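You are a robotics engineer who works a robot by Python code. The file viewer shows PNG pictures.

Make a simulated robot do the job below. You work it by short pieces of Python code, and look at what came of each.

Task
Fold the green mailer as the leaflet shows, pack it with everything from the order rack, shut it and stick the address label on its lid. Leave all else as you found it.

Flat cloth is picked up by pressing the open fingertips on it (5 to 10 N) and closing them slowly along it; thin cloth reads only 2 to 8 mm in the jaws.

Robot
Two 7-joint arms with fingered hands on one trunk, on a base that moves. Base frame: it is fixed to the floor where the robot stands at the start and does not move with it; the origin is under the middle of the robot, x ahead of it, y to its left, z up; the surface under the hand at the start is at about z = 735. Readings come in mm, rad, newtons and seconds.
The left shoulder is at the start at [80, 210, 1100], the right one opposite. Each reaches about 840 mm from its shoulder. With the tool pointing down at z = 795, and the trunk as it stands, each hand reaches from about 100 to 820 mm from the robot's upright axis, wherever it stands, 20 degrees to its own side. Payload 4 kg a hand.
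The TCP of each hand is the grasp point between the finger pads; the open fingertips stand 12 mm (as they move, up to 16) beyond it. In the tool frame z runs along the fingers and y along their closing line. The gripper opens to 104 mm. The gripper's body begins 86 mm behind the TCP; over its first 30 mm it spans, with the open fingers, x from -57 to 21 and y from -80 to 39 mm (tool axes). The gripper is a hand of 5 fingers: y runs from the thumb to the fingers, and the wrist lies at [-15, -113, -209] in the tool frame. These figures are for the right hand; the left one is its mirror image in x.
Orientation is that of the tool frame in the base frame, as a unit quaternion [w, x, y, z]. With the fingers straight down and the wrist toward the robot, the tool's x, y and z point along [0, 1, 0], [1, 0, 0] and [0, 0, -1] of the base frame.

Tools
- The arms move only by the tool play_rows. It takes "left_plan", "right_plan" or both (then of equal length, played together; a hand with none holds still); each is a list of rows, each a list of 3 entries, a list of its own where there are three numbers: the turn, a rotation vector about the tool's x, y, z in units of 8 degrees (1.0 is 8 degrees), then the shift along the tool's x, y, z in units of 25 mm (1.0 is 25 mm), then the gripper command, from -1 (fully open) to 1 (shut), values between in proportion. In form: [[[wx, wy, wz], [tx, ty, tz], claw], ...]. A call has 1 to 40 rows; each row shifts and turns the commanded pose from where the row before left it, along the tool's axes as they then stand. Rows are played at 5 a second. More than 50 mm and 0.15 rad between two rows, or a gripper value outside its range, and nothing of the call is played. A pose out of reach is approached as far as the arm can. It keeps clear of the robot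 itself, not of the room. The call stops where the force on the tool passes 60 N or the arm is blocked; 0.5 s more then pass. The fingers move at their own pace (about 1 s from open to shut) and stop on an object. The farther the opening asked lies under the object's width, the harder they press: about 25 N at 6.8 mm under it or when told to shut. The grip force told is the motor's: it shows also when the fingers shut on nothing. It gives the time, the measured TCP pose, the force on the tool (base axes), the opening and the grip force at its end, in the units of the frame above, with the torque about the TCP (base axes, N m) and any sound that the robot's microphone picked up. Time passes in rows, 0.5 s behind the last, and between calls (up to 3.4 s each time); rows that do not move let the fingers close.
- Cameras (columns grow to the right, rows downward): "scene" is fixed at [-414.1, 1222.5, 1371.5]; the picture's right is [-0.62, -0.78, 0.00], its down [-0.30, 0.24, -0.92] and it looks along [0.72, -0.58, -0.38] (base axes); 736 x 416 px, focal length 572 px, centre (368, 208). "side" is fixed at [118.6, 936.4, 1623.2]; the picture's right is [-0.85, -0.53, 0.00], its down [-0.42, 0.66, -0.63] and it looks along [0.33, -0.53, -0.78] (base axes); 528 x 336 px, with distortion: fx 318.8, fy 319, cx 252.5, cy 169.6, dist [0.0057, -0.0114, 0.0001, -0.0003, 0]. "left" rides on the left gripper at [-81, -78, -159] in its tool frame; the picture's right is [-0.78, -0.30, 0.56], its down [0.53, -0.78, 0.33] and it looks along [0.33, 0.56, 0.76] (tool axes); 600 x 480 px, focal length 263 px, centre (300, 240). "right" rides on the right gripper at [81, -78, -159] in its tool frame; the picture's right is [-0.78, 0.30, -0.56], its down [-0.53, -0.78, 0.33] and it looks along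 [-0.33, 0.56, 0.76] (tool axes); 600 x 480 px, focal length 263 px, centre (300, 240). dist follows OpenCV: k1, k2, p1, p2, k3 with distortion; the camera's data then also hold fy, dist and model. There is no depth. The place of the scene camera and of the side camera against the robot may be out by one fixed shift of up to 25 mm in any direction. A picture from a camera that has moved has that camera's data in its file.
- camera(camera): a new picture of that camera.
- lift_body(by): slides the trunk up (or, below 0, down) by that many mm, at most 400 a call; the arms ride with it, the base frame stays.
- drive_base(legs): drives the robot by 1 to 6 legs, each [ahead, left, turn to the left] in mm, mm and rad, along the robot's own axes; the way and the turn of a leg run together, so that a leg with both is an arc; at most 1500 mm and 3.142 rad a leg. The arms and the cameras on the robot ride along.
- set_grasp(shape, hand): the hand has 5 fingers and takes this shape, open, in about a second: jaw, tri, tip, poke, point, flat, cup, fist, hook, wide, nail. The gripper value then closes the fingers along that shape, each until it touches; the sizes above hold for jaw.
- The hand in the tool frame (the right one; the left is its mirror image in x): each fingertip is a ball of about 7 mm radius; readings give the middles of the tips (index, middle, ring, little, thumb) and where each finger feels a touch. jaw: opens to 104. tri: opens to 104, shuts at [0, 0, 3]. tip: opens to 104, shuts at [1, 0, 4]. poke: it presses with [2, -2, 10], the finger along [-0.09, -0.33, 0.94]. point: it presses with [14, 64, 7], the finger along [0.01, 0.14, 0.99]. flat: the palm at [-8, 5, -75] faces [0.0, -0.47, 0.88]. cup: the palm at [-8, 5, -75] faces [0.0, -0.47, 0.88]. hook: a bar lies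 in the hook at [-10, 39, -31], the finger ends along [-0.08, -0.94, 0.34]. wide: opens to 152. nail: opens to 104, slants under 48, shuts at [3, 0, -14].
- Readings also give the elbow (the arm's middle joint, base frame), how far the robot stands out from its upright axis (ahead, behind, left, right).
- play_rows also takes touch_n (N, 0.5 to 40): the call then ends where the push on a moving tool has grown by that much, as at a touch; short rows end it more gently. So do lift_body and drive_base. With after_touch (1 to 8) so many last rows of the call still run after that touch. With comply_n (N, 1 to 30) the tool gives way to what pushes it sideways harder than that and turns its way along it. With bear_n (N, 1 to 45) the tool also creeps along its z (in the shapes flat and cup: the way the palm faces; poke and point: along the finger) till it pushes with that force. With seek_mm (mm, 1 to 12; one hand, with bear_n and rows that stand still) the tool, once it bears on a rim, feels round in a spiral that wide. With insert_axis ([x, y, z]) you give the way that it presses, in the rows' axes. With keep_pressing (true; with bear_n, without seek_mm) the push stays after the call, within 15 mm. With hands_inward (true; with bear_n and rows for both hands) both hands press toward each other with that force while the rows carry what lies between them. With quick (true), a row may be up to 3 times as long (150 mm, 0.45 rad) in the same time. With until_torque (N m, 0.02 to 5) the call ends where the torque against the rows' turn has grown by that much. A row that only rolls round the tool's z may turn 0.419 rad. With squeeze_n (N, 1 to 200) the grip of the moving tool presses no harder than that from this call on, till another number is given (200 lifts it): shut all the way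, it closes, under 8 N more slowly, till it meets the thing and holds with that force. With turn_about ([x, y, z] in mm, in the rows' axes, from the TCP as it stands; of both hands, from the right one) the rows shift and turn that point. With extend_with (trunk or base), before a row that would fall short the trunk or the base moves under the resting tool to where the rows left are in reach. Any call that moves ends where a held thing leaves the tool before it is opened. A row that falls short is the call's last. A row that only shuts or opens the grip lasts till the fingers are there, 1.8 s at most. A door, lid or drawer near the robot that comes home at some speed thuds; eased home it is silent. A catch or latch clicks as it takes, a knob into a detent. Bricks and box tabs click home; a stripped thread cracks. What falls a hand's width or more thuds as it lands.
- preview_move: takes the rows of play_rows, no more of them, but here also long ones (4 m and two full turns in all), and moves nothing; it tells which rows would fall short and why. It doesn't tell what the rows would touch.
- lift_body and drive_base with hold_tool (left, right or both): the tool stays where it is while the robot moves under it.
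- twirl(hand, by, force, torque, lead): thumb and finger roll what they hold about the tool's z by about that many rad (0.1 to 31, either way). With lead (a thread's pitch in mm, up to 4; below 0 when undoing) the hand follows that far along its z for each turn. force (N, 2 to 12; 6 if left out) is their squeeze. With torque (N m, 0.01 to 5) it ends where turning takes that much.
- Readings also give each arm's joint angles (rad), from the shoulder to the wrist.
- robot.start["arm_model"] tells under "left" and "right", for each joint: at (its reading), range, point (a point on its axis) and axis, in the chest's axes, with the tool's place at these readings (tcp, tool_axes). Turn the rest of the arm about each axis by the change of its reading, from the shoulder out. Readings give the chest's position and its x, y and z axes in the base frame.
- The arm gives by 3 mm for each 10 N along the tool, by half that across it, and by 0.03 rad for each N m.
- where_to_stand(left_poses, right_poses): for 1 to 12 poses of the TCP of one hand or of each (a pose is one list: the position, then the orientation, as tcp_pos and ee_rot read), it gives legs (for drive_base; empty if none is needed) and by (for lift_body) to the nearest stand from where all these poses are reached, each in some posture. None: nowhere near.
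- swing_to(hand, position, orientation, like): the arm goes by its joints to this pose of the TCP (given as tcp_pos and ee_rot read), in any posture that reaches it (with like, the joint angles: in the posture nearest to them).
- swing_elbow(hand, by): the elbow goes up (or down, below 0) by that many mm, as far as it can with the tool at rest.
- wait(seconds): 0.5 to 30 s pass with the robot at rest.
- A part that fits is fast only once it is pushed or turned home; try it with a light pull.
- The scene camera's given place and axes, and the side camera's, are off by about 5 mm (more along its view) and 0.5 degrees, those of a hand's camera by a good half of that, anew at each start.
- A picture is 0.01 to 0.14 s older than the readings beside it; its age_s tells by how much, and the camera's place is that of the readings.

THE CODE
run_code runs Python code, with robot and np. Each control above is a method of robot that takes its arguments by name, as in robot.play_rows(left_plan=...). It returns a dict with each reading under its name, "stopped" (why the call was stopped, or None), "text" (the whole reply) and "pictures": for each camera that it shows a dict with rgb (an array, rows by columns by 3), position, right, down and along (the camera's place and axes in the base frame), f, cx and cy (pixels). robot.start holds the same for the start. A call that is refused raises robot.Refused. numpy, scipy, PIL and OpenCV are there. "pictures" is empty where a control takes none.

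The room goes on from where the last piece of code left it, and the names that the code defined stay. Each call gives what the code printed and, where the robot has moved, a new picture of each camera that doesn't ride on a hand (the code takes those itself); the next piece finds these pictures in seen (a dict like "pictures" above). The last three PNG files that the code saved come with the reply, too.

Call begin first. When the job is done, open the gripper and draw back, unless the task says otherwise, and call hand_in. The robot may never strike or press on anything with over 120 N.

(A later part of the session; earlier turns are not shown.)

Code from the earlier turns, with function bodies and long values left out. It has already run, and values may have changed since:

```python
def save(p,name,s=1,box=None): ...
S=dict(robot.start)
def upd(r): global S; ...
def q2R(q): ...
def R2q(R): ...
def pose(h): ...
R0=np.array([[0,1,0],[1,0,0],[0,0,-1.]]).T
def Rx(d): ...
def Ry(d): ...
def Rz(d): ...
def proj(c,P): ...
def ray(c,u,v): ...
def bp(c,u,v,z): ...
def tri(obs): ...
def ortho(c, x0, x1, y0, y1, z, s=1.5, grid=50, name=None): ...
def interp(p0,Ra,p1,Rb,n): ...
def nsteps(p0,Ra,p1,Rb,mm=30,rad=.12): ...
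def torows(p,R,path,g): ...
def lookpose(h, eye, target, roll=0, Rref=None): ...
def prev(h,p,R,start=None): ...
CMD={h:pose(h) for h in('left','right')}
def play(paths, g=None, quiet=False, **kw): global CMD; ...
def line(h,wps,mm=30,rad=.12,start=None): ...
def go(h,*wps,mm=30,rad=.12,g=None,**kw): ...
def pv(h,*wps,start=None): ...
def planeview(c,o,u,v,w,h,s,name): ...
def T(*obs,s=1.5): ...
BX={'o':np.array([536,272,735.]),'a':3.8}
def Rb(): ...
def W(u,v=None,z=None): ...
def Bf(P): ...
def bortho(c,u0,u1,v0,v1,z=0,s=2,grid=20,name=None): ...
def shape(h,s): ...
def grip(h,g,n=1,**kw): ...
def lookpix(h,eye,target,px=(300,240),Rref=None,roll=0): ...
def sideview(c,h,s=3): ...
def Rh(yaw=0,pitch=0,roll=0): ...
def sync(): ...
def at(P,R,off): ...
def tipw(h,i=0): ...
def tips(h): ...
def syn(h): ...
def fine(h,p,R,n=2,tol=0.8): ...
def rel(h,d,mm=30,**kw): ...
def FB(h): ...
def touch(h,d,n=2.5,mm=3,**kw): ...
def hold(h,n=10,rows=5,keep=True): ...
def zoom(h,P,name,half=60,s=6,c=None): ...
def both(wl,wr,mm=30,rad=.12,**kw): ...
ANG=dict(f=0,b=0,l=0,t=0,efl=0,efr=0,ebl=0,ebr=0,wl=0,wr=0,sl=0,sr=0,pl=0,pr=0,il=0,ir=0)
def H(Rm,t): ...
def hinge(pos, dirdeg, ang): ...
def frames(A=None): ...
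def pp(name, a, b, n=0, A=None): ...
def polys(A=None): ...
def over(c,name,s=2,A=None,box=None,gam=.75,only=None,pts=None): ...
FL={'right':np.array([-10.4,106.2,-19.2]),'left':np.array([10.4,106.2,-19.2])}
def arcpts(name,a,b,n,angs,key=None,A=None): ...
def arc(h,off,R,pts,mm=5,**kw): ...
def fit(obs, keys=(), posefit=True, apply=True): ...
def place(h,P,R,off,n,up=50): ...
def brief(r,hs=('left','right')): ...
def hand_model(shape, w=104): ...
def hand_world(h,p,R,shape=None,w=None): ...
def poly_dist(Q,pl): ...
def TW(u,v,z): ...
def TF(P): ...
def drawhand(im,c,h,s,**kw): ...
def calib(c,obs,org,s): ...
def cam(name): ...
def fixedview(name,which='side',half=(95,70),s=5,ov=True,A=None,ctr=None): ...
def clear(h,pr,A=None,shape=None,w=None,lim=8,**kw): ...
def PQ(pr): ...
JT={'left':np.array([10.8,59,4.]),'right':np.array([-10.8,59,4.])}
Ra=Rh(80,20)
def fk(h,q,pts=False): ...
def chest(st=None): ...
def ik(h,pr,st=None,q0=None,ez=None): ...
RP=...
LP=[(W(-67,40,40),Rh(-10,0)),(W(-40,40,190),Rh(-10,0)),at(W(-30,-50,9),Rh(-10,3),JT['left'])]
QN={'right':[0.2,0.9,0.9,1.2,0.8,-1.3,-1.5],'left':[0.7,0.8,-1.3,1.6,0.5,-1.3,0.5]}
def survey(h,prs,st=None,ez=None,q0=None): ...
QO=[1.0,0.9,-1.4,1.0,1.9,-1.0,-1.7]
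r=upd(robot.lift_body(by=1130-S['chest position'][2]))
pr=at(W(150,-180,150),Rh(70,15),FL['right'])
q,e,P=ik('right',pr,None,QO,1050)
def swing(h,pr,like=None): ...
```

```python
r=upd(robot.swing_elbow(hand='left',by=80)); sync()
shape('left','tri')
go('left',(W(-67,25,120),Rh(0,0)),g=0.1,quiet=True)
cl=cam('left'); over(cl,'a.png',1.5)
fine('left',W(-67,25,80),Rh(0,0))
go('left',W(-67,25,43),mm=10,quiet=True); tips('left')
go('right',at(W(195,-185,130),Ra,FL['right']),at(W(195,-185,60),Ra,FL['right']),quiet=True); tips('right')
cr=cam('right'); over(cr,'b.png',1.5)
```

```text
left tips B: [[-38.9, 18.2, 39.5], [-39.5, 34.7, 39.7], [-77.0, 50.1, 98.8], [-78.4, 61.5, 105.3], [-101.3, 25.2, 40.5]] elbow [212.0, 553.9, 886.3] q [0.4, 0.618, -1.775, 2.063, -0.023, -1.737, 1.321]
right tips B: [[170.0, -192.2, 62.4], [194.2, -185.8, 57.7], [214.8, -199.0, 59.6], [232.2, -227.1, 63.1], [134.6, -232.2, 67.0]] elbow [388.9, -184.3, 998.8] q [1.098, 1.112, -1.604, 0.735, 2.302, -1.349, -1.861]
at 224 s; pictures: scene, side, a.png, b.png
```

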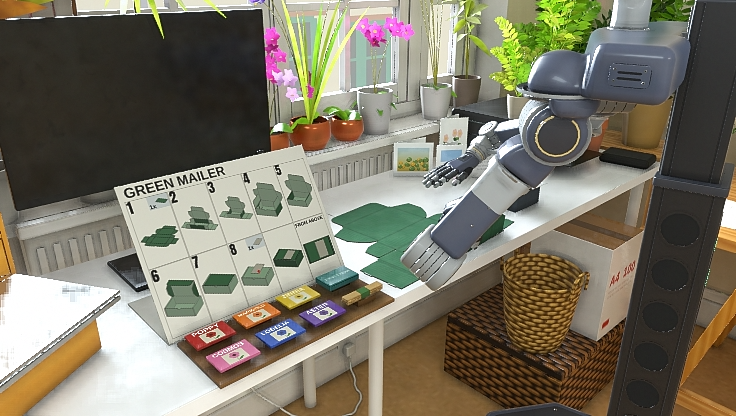

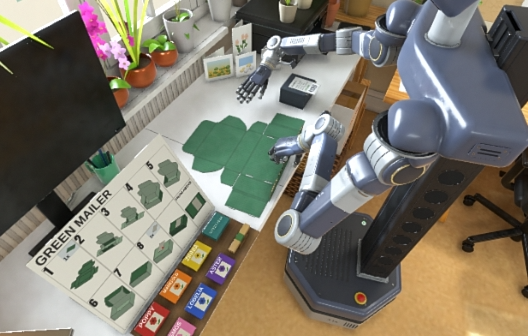

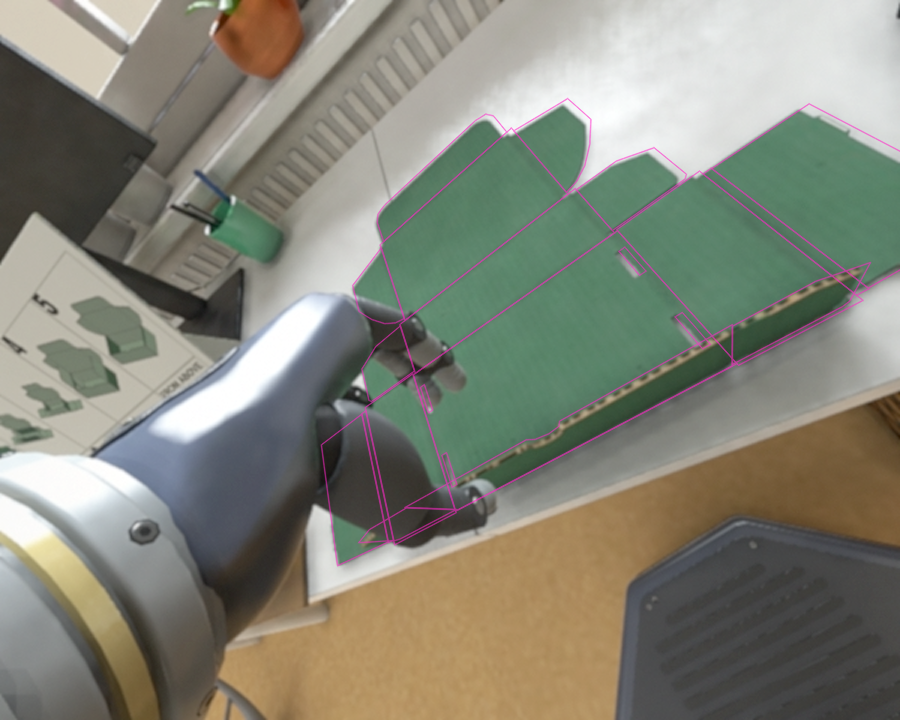

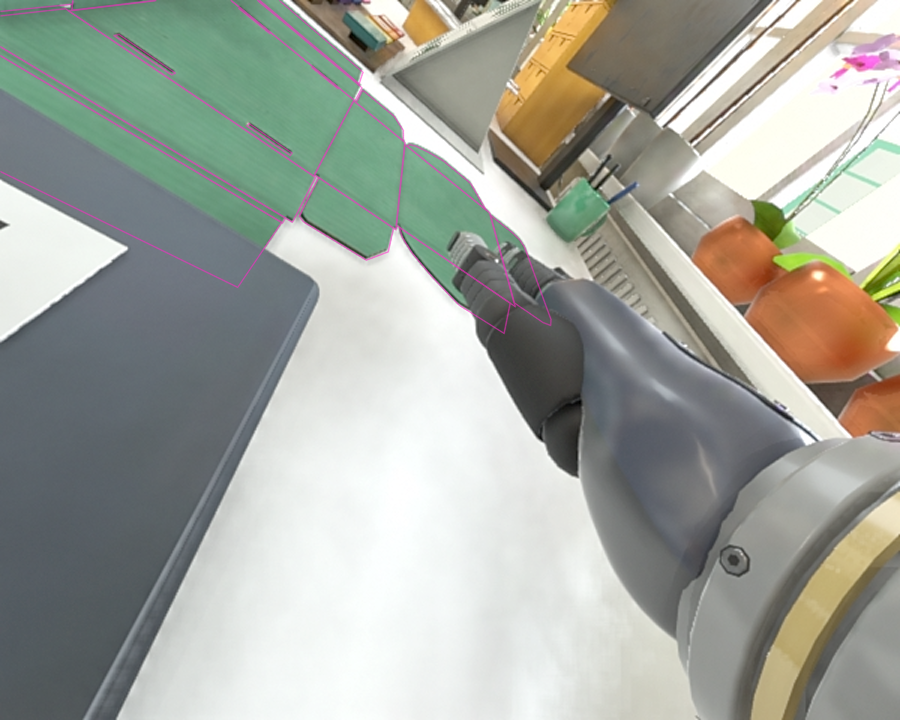

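```python
syn('left'); r=grip('left',1.0,3,squeeze_n=10); brief(r,['left']); print(S['left_fingertips'])
p0=Bf(CMD['left'][0]); print(p0)
def liftpt(z): return np.array([320-np.sqrt((320-p0[0])**2+p0[2]**2-z**2),p0[1],z])
zs=np.linspace(p0[2],185,12)[1:]
LIFT=[(W(liftpt(z)),Rh(0,-12*(z-p0[2])/142)) for z in zs]
pv('left',*LIFT[::3],LIFT[-1])
r=play({'left':line('left',LIFT,mm=8)})
cr=cam('right'); over(cr,'b.png',1.5)
```

```text
t=226 stop= | left F=[0.6, 0.7, -0.3] w=0.0 ff=9.9
  | left_touch: [[-10.3, 0.2, 5.0], [7.8, -0.9, 3.4], -, -, [-0.1, -4.0, 2.3]]
[[-9.9, 4.0, 3.7], [7.6, 4.4, 3.4], [24.5, -7.6, -60.1], [36.4, -8.1, -66.3], [-0.2, -9.3, 3.1]]
[-68.11762877  25.81694192  42.8       ]
5 every row is in reach
t=231 stop= | left F=[0.3, -0.0, 0.2] w=0.0 ff=9.6
  | left_touch: [[-8.9, -0.3, 4.3], [9.4, -0.5, 4.1], -, -, [-0.7, -3.1, 3.0]]
  err left [0.  0.1 0.4] [-0.004  0.    -0.001]
at 231 s; pictures: scene, side, b.png
```

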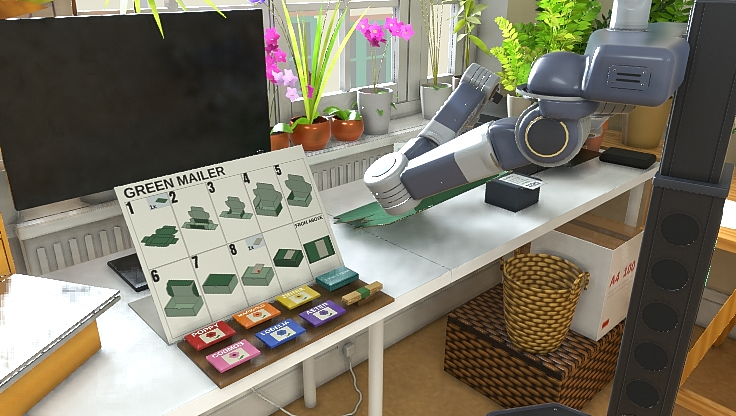

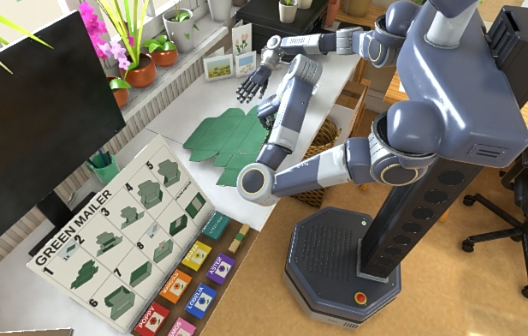

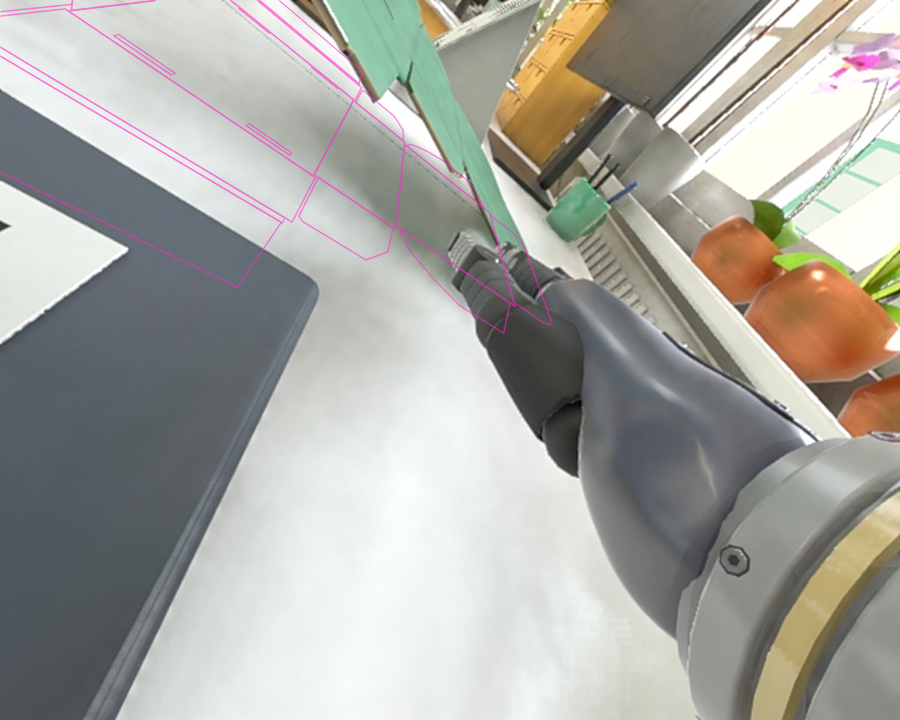

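```python
def bpv(c,u,v,vv,s=1.5,axis=1):
    d=ray(c,u/s,v/s)@Rb(); o=Bf(c['position']); return (o+d*(vv-o[axis])/d[axis]).round(1)
print('notch',bpv(cr,465,172,-98),'ear tip',bpv(cr,458,176,-143),bpv(cr,409,84,-167),'side back corner',bpv(cr,375,101,-243),'wing',bpv(cr,497,243,-153))
save(cr,'a.png',4,(200,20,400,220))
fixedview('b.png','scene',ov=False,ctr=W(100,0,60))
```

```text
notch [148.4 -98.   63.1] ear tip [ 133.8 -143.    68.8] [  83.2 -167.    92.2] side back corner [  71.5 -243.    94.2] wing [ 177.7 -153.    54.3]
at 231 s; pictures: a.png, b.png
```

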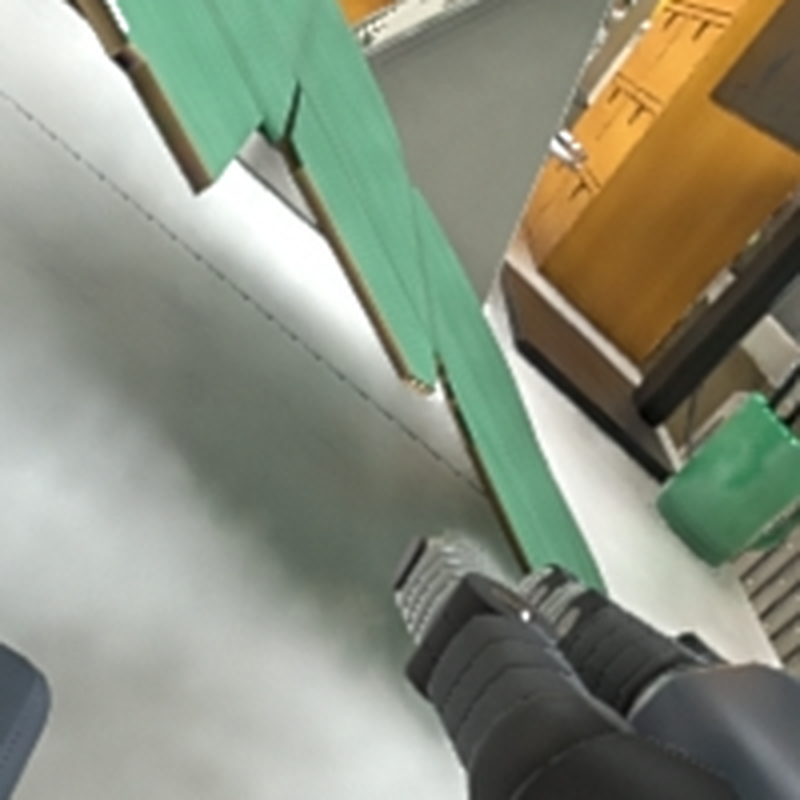

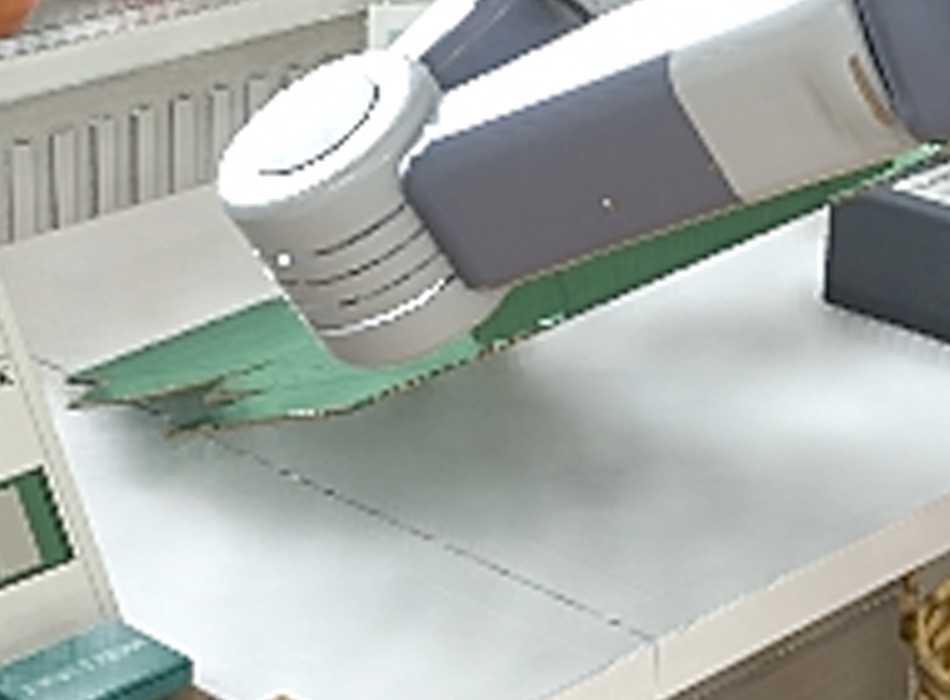

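```python
FL['right']=np.array(S['right_fingertips'][1])
Ra2=Rh(80,14)
print(clear('right',at(W(186,-180,17),Ra2,FL['right']),{'b':30},lim=15),'|',clear('right',at(W(186,-90,17),Ra2,FL['right']),{'b':30},lim=15))
syn('right'); go('right',at(W(186,-182,40),Ra2,FL['right']),mm=10,quiet=True)
fine('right',*at(W(186,-182,18),Ra2,FL['right']),n=1); tips('right')
r=go('right',at(W(186,-88,18),Ra2,FL['right']),mm=10,touch_n=5)
tips('right')
cr=cam('right'); save(cr,'a.png',1.5)
```

```text
TABLE/middle:10 | wr/index:-4 ebr/thumb:-3 TABLE/middle:10
right tips B: [[162.7, -189.5, 21.7], [186.8, -183.6, 15.9], [207.5, -196.6, 18.9], [224.9, -224.2, 24.8], [127.5, -228.8, 31.1]] elbow [388.8, -184.7, 995.5] q [1.107, 1.101, -1.667, 0.777, 2.234, -1.262, -1.836]
t=237 stop= | right F=[-0.1, 0.1, -0.4] w=0.0 ff=0.2
  | left_touch: [[-8.9, -0.2, 4.4], [8.7, -1.4, 4.2], -, -, [0.1, -4.1, 2.9]]
  | right_touch: [-, -, -, [-53.9, 55.0, -65.1], -]
  err right [-0.8  0.8  1.5] [ 0.    -0.001  0.   ]
right tips B: [[161.1, -93.0, 25.3], [185.2, -87.1, 19.5], [205.5, -101.5, 20.9], [223.4, -127.6, 28.3], [125.9, -132.4, 34.4]] elbow [393.6, -175.1, 991.8] q [1.065, 1.072, -1.719, 1.021, 2.178, -1.037, -1.634]
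at 237 s; pictures: scene, side, a.png
```

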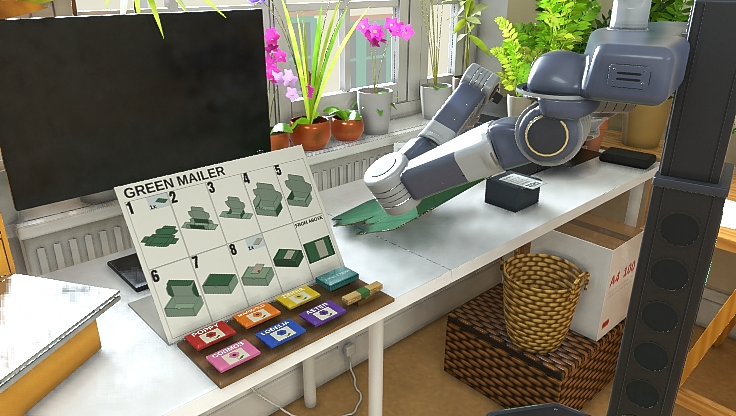

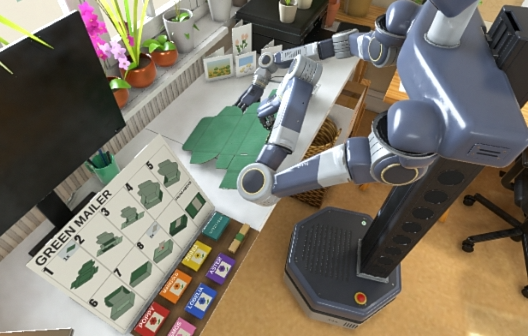

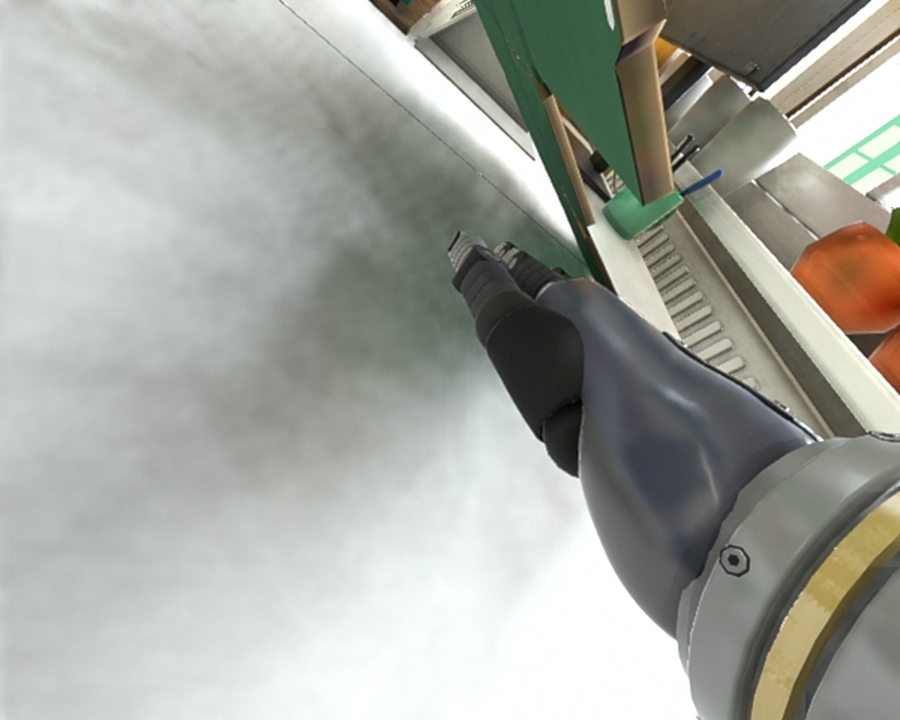

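```python
Ra3=Rh(80,21)
back=[(W(liftpt(z)),Rh(0,-12*(z-p0[2])/142)) for z in np.linspace(185,p0[2]+3,12)[1:]]
pl=line('left',back,mm=8); pr_=interp(*CMD['right'],*at(W(186,-84,34),Ra3,FL['right']),len(pl))
r=play({'left':pl,'right':pr_})
cr=cam('right'); cl=cam('left'); over(cr,'a.png',1.5); over(cl,'b.png',1.5)
```

```text
t=242 stop= | left F=[-0.9, -1.0, 1.3] w=0.0 ff=9.8 | right F=[-0.4, 0.1, -0.8] w=0.0 ff=0.2
  | left_touch: [[-6.9, -0.6, 4.9], [9.1, -0.6, 4.3], -, -, [1.3, -4.7, 2.7]]
  | right_touch: [-, [-9.4, 62.0, -68.9], -, -, -]
  err left [-0.4 -0.6  0.7] [-0.001 -0.003 -0.001]
  err right [-0.1 -0.6 -0.1] [ 0.006  0.001 -0.004]
at 242 s; pictures: scene, side, a.png, b.png
```

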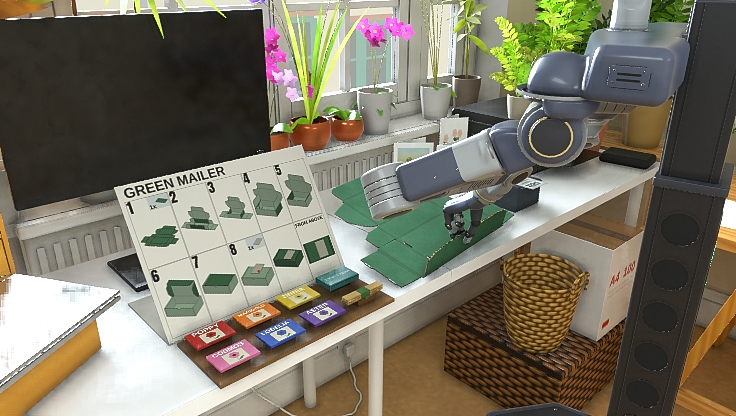

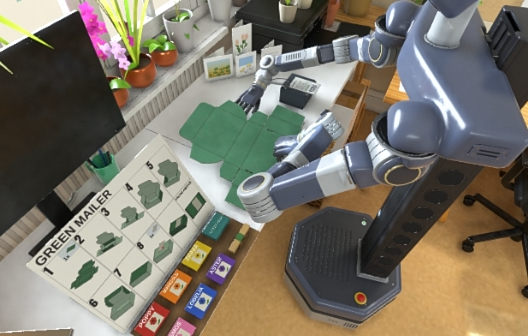

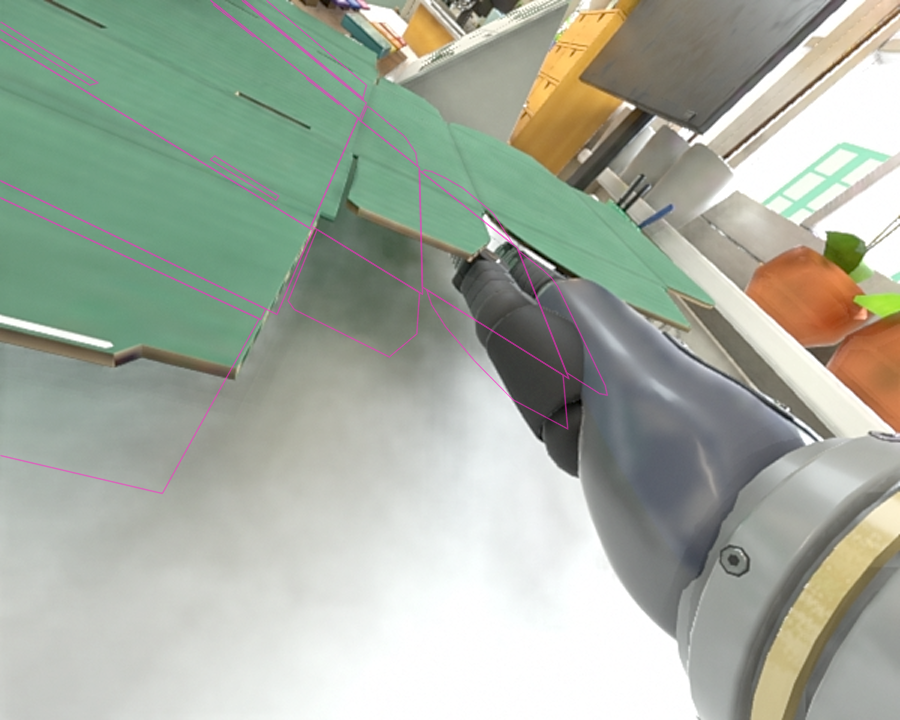

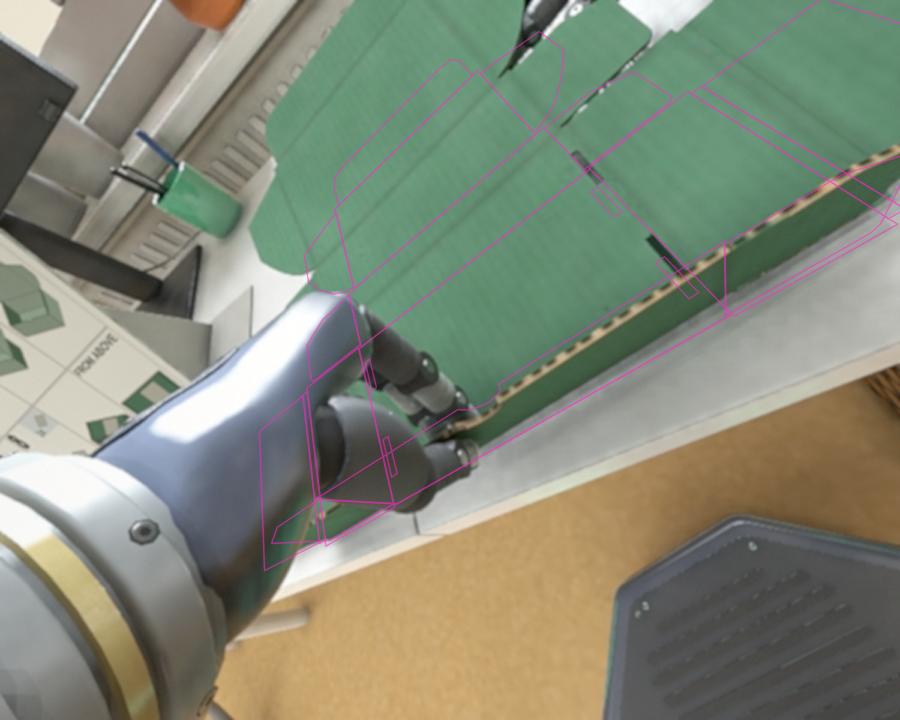

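```python
grip('left',0.0,3,squeeze_n=200)
rel('left',[0,0,70],mm=15,quiet=True)
shape('left','jaw'); syn('left')
Rj=Rh(0,0)
go('left',at(W(-8,-55,100),Rj,JT['left']),at(W(-8,-55,40),Rj,JT['left']),quiet=True)
cl=cam('left'); over(cl,'a.png',1.5)
syn('left'); r=rel('left',[0,0,-36],mm=3,touch_n=8); tips('left'); print(FB('right'))
hold('left',20,6); tips('left')
cr=cam('right'); cl=cam('left'); over(cr,'b.png',1.5,{'b':22}); over(cl,'c.png',1.5,{'b':22})
```

```text
t=251 stop=stopped in row 10 (left hand): the force on the tool changed by as muc | left F=[0.9, 0.3, 4.6] w=97.2 ff=0.2
  | left_touch: [-, [9.7, 62.5, 11.2], -, -, -]
  | right_touch: [[14.3, 69.6, -60.8], -, -, -, [41.1, 55.1, -55.9]]
  err left [ 1.3  0.1 17.4] [ 0.005 -0.012 -0.   ]
left tips B: [[-11.9, -72.3, 21.2], [-6.7, -54.9, 21.2], [-5.5, -39.3, 25.8], [-8.4, -21.7, 44.4], [-126.6, -66.3, 23.4]] elbow [339.0, 481.0, 980.4] q [-0.152, 1.03, -1.78, 1.784, 0.365, -1.689, 1.838]
[ 1.8 -1.1 -1.3]
hold left [-1.   1.3 14.9] [-10.5 -71.9  14.4] None
left tips B: [[-10.5, -71.9, 14.4], [-6.1, -55.4, 14.7], [-5.8, -39.0, 18.5], [-9.1, -21.4, 37.0], [-126.6, -66.5, 13.6]] elbow [336.8, 481.6, 974.8] q [-0.157, 1.009, -1.805, 1.763, 0.323, -1.677, 1.855]
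at 253 s; pictures: scene, side, a.png, b.png, c.png
```

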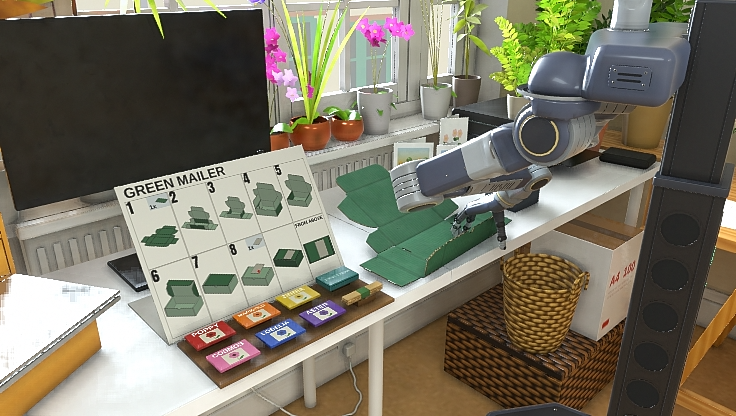

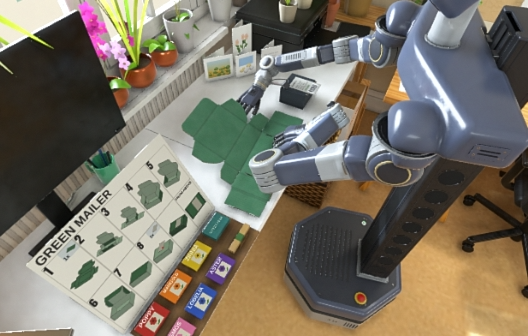

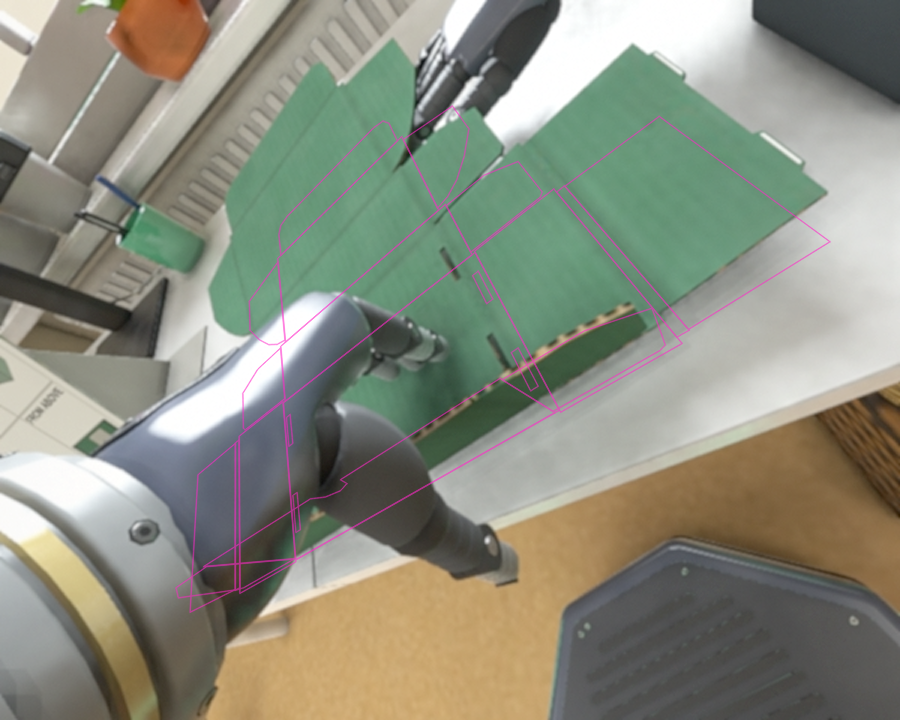

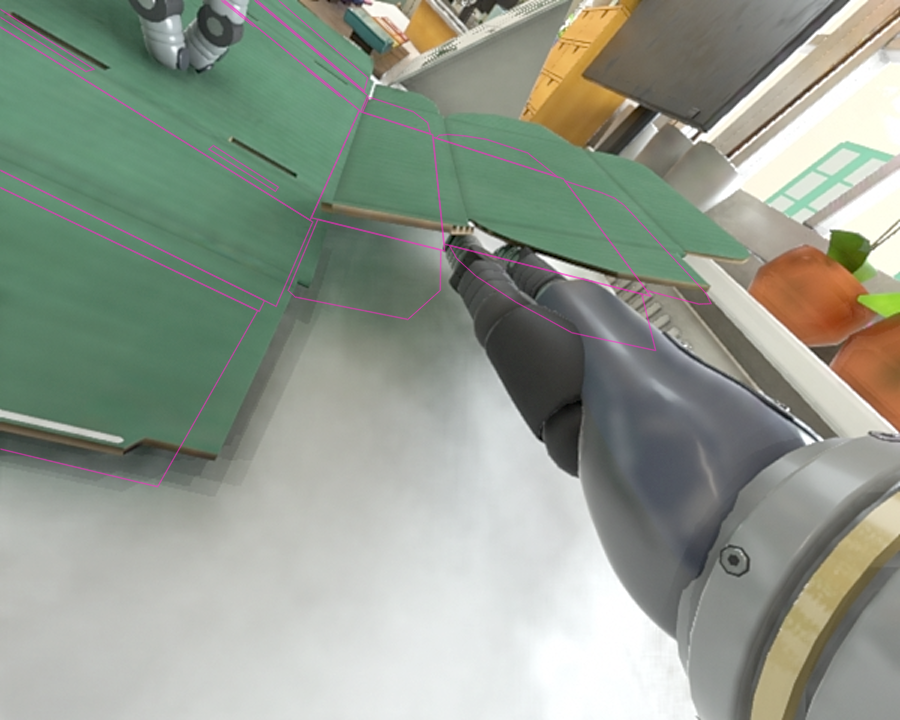

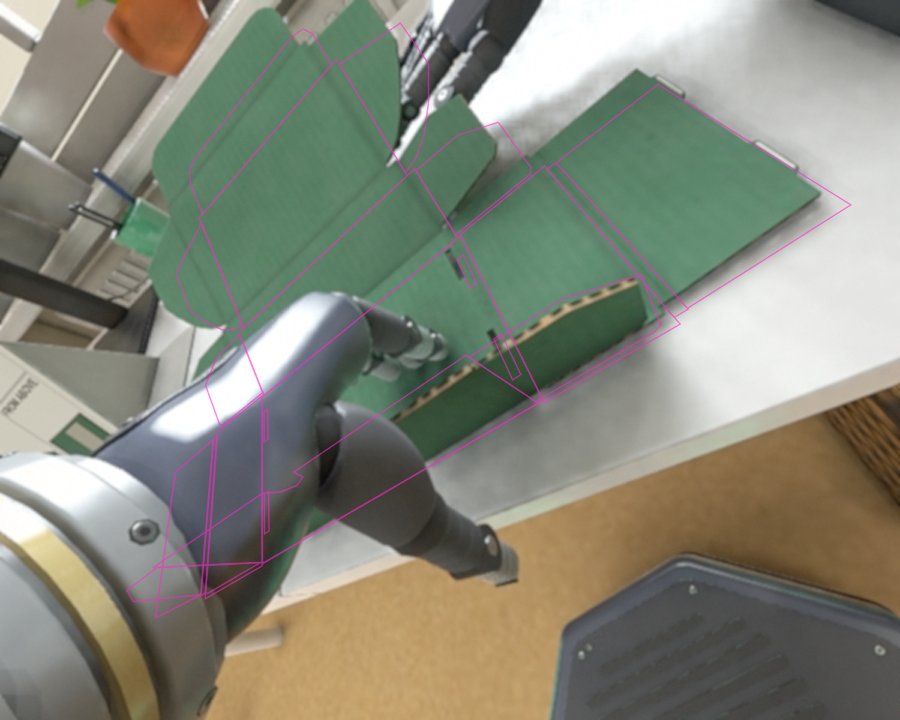

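```python
print(FB('right'))
THF=np.array(S['right_fingertips'][4]); print(THF, Bf(tipw('right',4)))
for yaw,pit in((88,20),(95,20)):
  print(yaw)
  for th,d in((35,85),(45,85),(60,80),(75,75),(90,65),(110,57),(131,55)):
    A={'b':th}; P=pp('b',d,-84,-9.5,A); pr=at(W(P),Rh(yaw,pit),THF); print('  ',th,P.round(0),clear('right',pr,A,lim=12,other=pose('left')))
for th in(100,110,120): print(th,clear('left',pose('left'),{'b':th,'l':6},lim=15))
```

```text
[ 0.3 -1.2 -4.3]
[ 42.5  56.2 -47.6] [ 124.55936406 -130.74285171   41.3130891 ]
88
   35 [142. -84.  42.] wr/palm:-13 l/thumb:1
   45 [134. -84.  54.] wr/palm:-5 l/thumb:1
   60 [115. -84.  66.] wr/thumb:1 l/thumb:2 b/thumb:9
   75 [ 95. -84.  71.] l/thumb:2 wr/thumb:3 b/thumb:5 ebr/thumb:10
   90 [ 76. -84.  66.] b/thumb:2 l/thumb:2 wr/thumb:3 ebr/thumb:4
   110 [ 56. -84.  58.] b/thumb:1 ebr/thumb:4 l/thumb:5 wr/thumb:8
   131 [ 38. -84.  49.] b/thumb:1 ebr/thumb:4 l/thumb:7 wr/thumb:10
95
   35 [142. -84.  42.] wr/palm:-10 l/thumb:2
   45 [134. -84.  54.] wr/palm:0 l/thumb:3
   60 [115. -84.  66.] l/thumb:3 wr/thumb:4 b/thumb:9
   75 [ 95. -84.  71.] l/thumb:2 wr/thumb:4 b/thumb:5 ebr/thumb:12
   90 [ 76. -84.  66.] b/thumb:2 l/thumb:2 wr/thumb:5 ebr/thumb:7
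   110 [ 56. -84.  58.] b/thumb:1 l/thumb:5 ebr/thumb:6 wr/thumb:9
   131 [ 38. -84.  49.] b/thumb:1 ebr/thumb:6 l/thumb:6 wr/thumb:11
100 base/middle:5 TABLE/middle:8
110 base/middle:5 TABLE/middle:8
120 base/middle:5 TABLE/middle:8
at 253 s; pictures: none, as the robot has not moved
```

```python
syn('right'); Rb1=Rh(90,20)
go('right',at(W(138,-130,42),Rh(84,21),THF),mm=5,quiet=True); print(FB('right'))
syn('left'); hold('left',24,6)
r=go('right',at(W(137,-118,50),Rh(88,20),THF),at(W(134,-100,55),Rb1,THF),at(W(128,-84,59),Rb1,THF),at(W(115,-84,66),Rb1,THF),mm=5)
print(FB('left')); tips('left')
ANG['b']=60
cr=cam('right'); cl=cam('left'); over(cr,'b.png',1.5); over(cl,'c.png',1.5)
```

```text
[ 1.4  0.2 -1.5]
hold left [-2.7  2.6 25.9] [ -5.9 -72.9   9.9] None
t=262 stop= | right F=[2.6, -3.9, -1.4] w=0.1 ff=0.1
  | left_touch: [-, [9.0, 62.3, 10.9], -, -, -]
  | right_touch: [[19.3, 69.2, -59.4], -, -, -, [32.1, 53.7, -47.0]]
  err right [ 0.4 -1.6  2.3] [ 0.011  0.006 -0.007]
[-1.9  7.2 25.2]
left tips B: [[-5.1, -70.1, 10.1], [-3.3, -52.0, 9.2], [-4.1, -36.1, 13.5], [-8.2, -18.6, 32.0], [-124.3, -65.7, 5.4]] elbow [331.4, 477.1, 971.4] q [-0.164, 0.991, -1.82, 1.742, 0.286, -1.682, 1.876]
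at 262 s; pictures: scene, side, b.png, c.png
```

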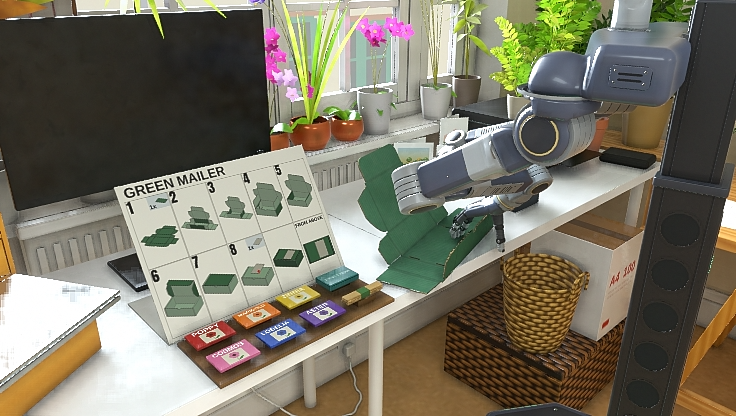

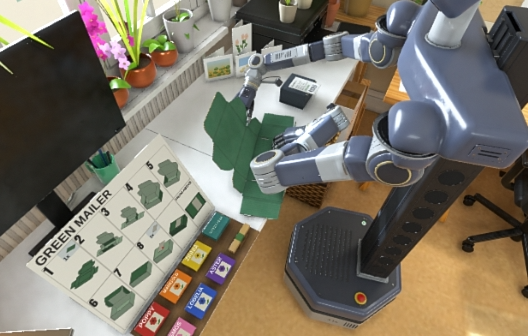

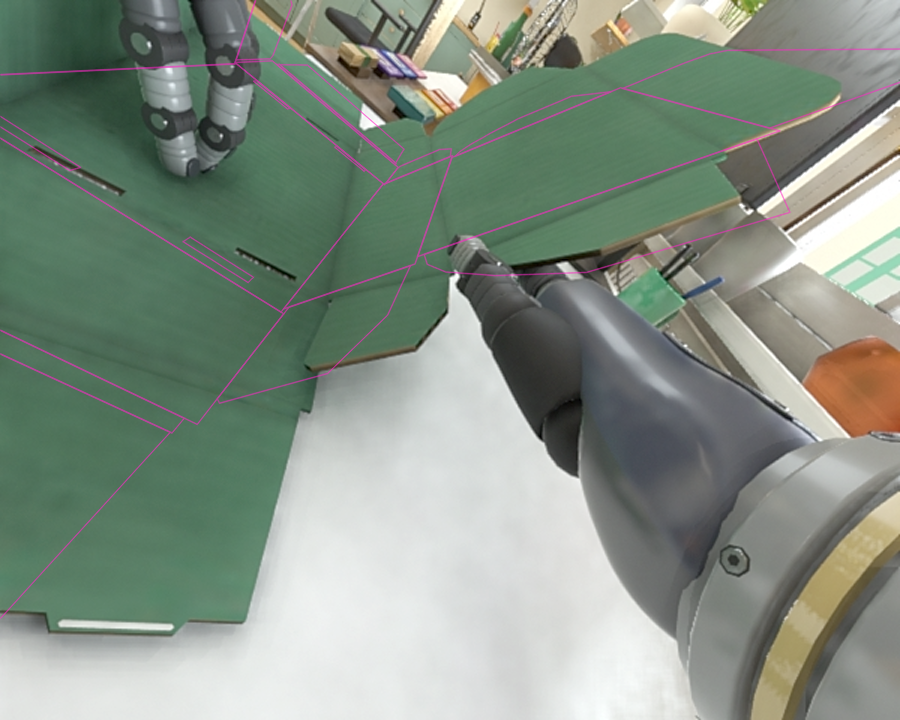

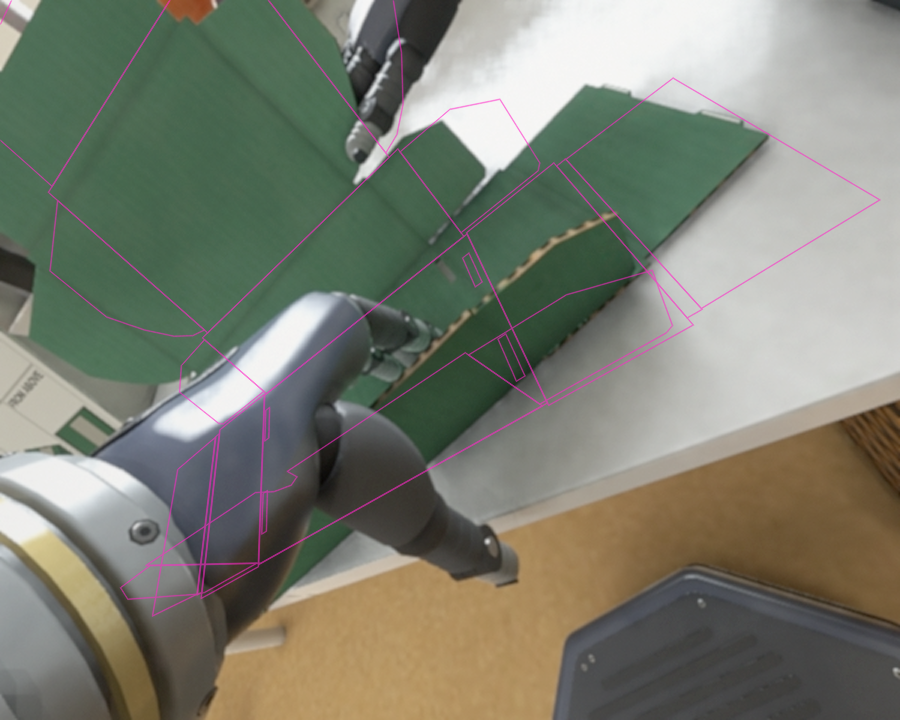

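```python
r=go('right',at(W(128,-100,58),Rb1,THF),at(W(140,-130,48),Rh(86,20),THF),at(W(150,-175,42),Rh(80,18),THF),at(W(140,-235,60),Rh(75,15),THF),mm=8)
go('right',at(W(60,-230,150),Rh(60,5),THF),quiet=True)
ANG['b']=20; BX['o']=W(-8,-55,0); BX['a']+=14; BX['o']=W(8,55,0)
cr=cam('right'); cl=cam('left'); over(cr,'b.png',2); over(cl,'c.png',1.5)
```

```text
t=268 stop= | right F=[0.1, -0.1, -0.2] w=95.8 ff=0.0
  | left_touch: [-, [10.6, 62.7, 10.4], -, -, -]
  err right [-0.4  0.7 -0.4] [ 0.005 -0.004  0.002]
at 270 s; pictures: scene, side, b.png, c.png
```

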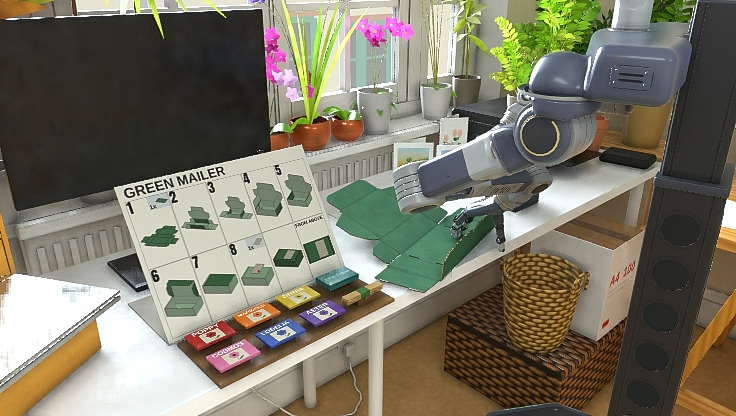

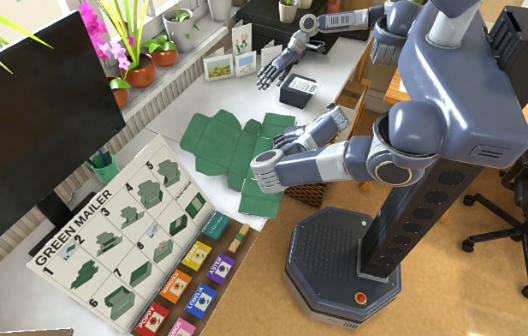

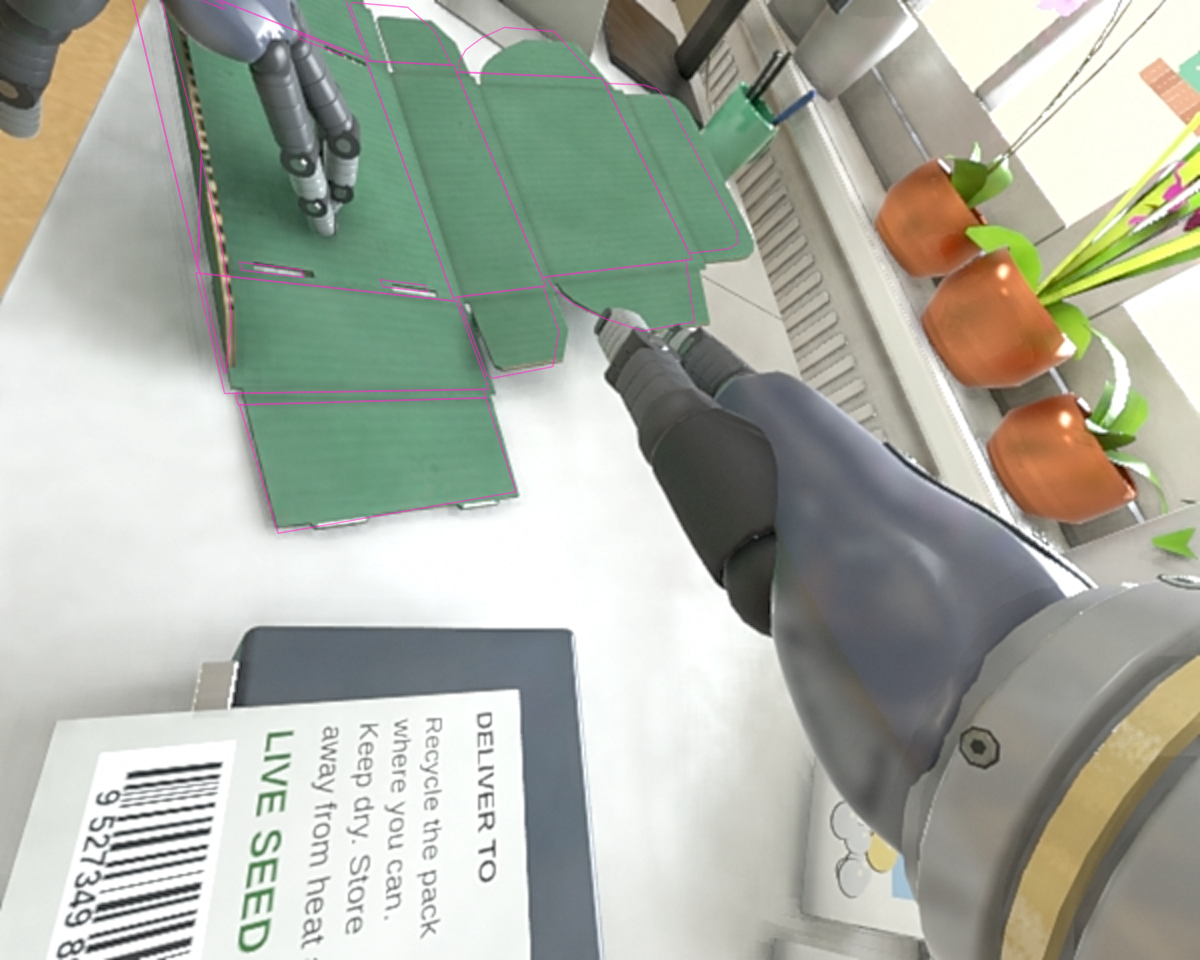

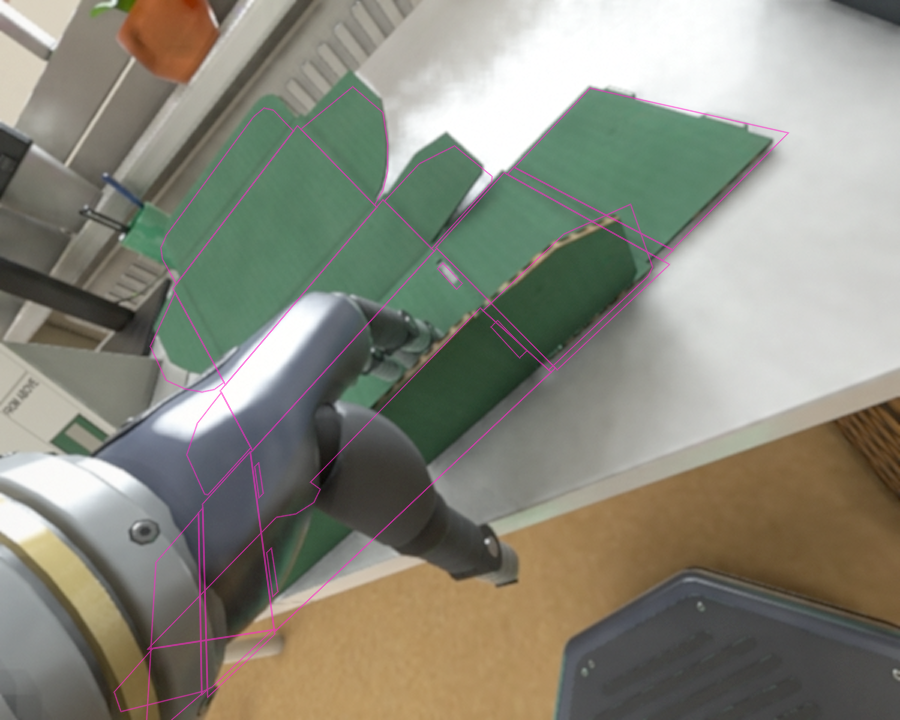

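```python
fit([(cr,2,'ir',63,-61,277,528),(cr,2,'ir',63,61,518,496),(cr,2,'base',-35,-101.5,283,271),(cr,2,'base',35,-101.5,414,291),(cr,2,'base',35,101.5,345,54),
 (cr,2,'wr',55,104,708,324),(cr,2,'l',0,-98,556,285),(cr,2,'l',0,98,479,83),(cr,2,'l',129.5,-98,704,266),(cr,2,'ebr',62,47,561,360),
 (cl,1.5,'ir',63,-61,772,140),(cl,1.5,'ir',63,61,589,87),(cl,1.5,'base',35,-101.5,448,272),(cl,1.5,'wr',55,104,351,71),(cl,1.5,'ebr',62,47,446,132),(cl,1.5,'efr',62,-47,620,217)],['b','f','ebr','wr'])
def regrip_move(h,grip_pt,yaw_rel,target_o,target_a,lift=2):
    # pinch a wall at grip_pt (box frame), slide the box to a new pose
    syn(h); p=Bf(CMD[h][0]); 
    if p[2]<110: rel(h,[0,0,110-p[2]],quiet=True)
    if S[h+'_shape']!='tri': shape(h,'tri'); syn(h)
    Rg=Rh(yaw_rel,0); g=np.array(grip_pt,float)
    go(h,(W(g+[0,0,70]),Rg),g=0.0,quiet=True); fine(h,W(g+[0,0,40]),Rg,n=1)
    go(h,W(g),mm=10,quiet=True); r=grip(h,1.0,3,squeeze_n=12); brief(r,[h])
    gp=Bf(CMD[h][0]); o0,a0=BX['o'].copy(),BX['a']; path=[]
    n=int(max(abs(target_a-a0)/2.5,np.linalg.norm(target_o-o0)/8,3))
    for t in np.linspace(0,1,n+1):
        BX['o']=o0+(target_o-o0)*t; BX['a']=a0+(target_a-a0)*t
        path.append((W(gp+[0,0,lift]),Rh(yaw_rel,0)))
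    path.append((W(gp),Rh(yaw_rel,0)))
    r=play({h:path})
    grip(h,0.0,3,squeeze_n=200); rel(h,[0,0,75],mm=15,quiet=True)
go('right',at(TW(60,-260,190),Rz(60)@Ry(-5)@R0,THF),quiet=True)
regrip_move('left',[-67,25,43],0,TW(-58,12,0),1.0)
cr=cam('right'); cl=cam('left'); over(cr,'b.png',2); over(cl,'c.png',1.5)
```

```text
shift [11.5  1.8 -2.5] {'b': 20.7, 'f': 82.8, 'ebr': 9.9, 'wr': 5.8} res [2.8 1.8 2.5 1.9 0.6 0.3 2.4 1.6 0.7 0.9 3.2 0.6 2.  0.3 0.9 0.6]
BX [453.9 267.8 736. ] 20.1 in table frame [-83.7   1.2   0. ]
t=281 stop= | left F=[0.0, 0.4, 0.5] w=0.0 ff=11.4
  | left_touch: [[-8.1, -7.7, 2.4], [10.0, -8.8, 2.2], [27.1, -11.7, -49.3], -, [-0.6, -11.9, 2.3]]
t=284 stop= | left F=[-0.5, -1.2, -0.5] w=0.7 ff=11.8
  | left_touch: [[-1.5, -5.9, 1.8], [7.7, -7.1, 2.4], -, -, [-1.3, -11.0, 1.7]]
  err left [ 1.4 -0.3  2. ] [-0.007 -0.004 -0.003]
at 287 s; pictures: scene, side, b.png, c.png
```

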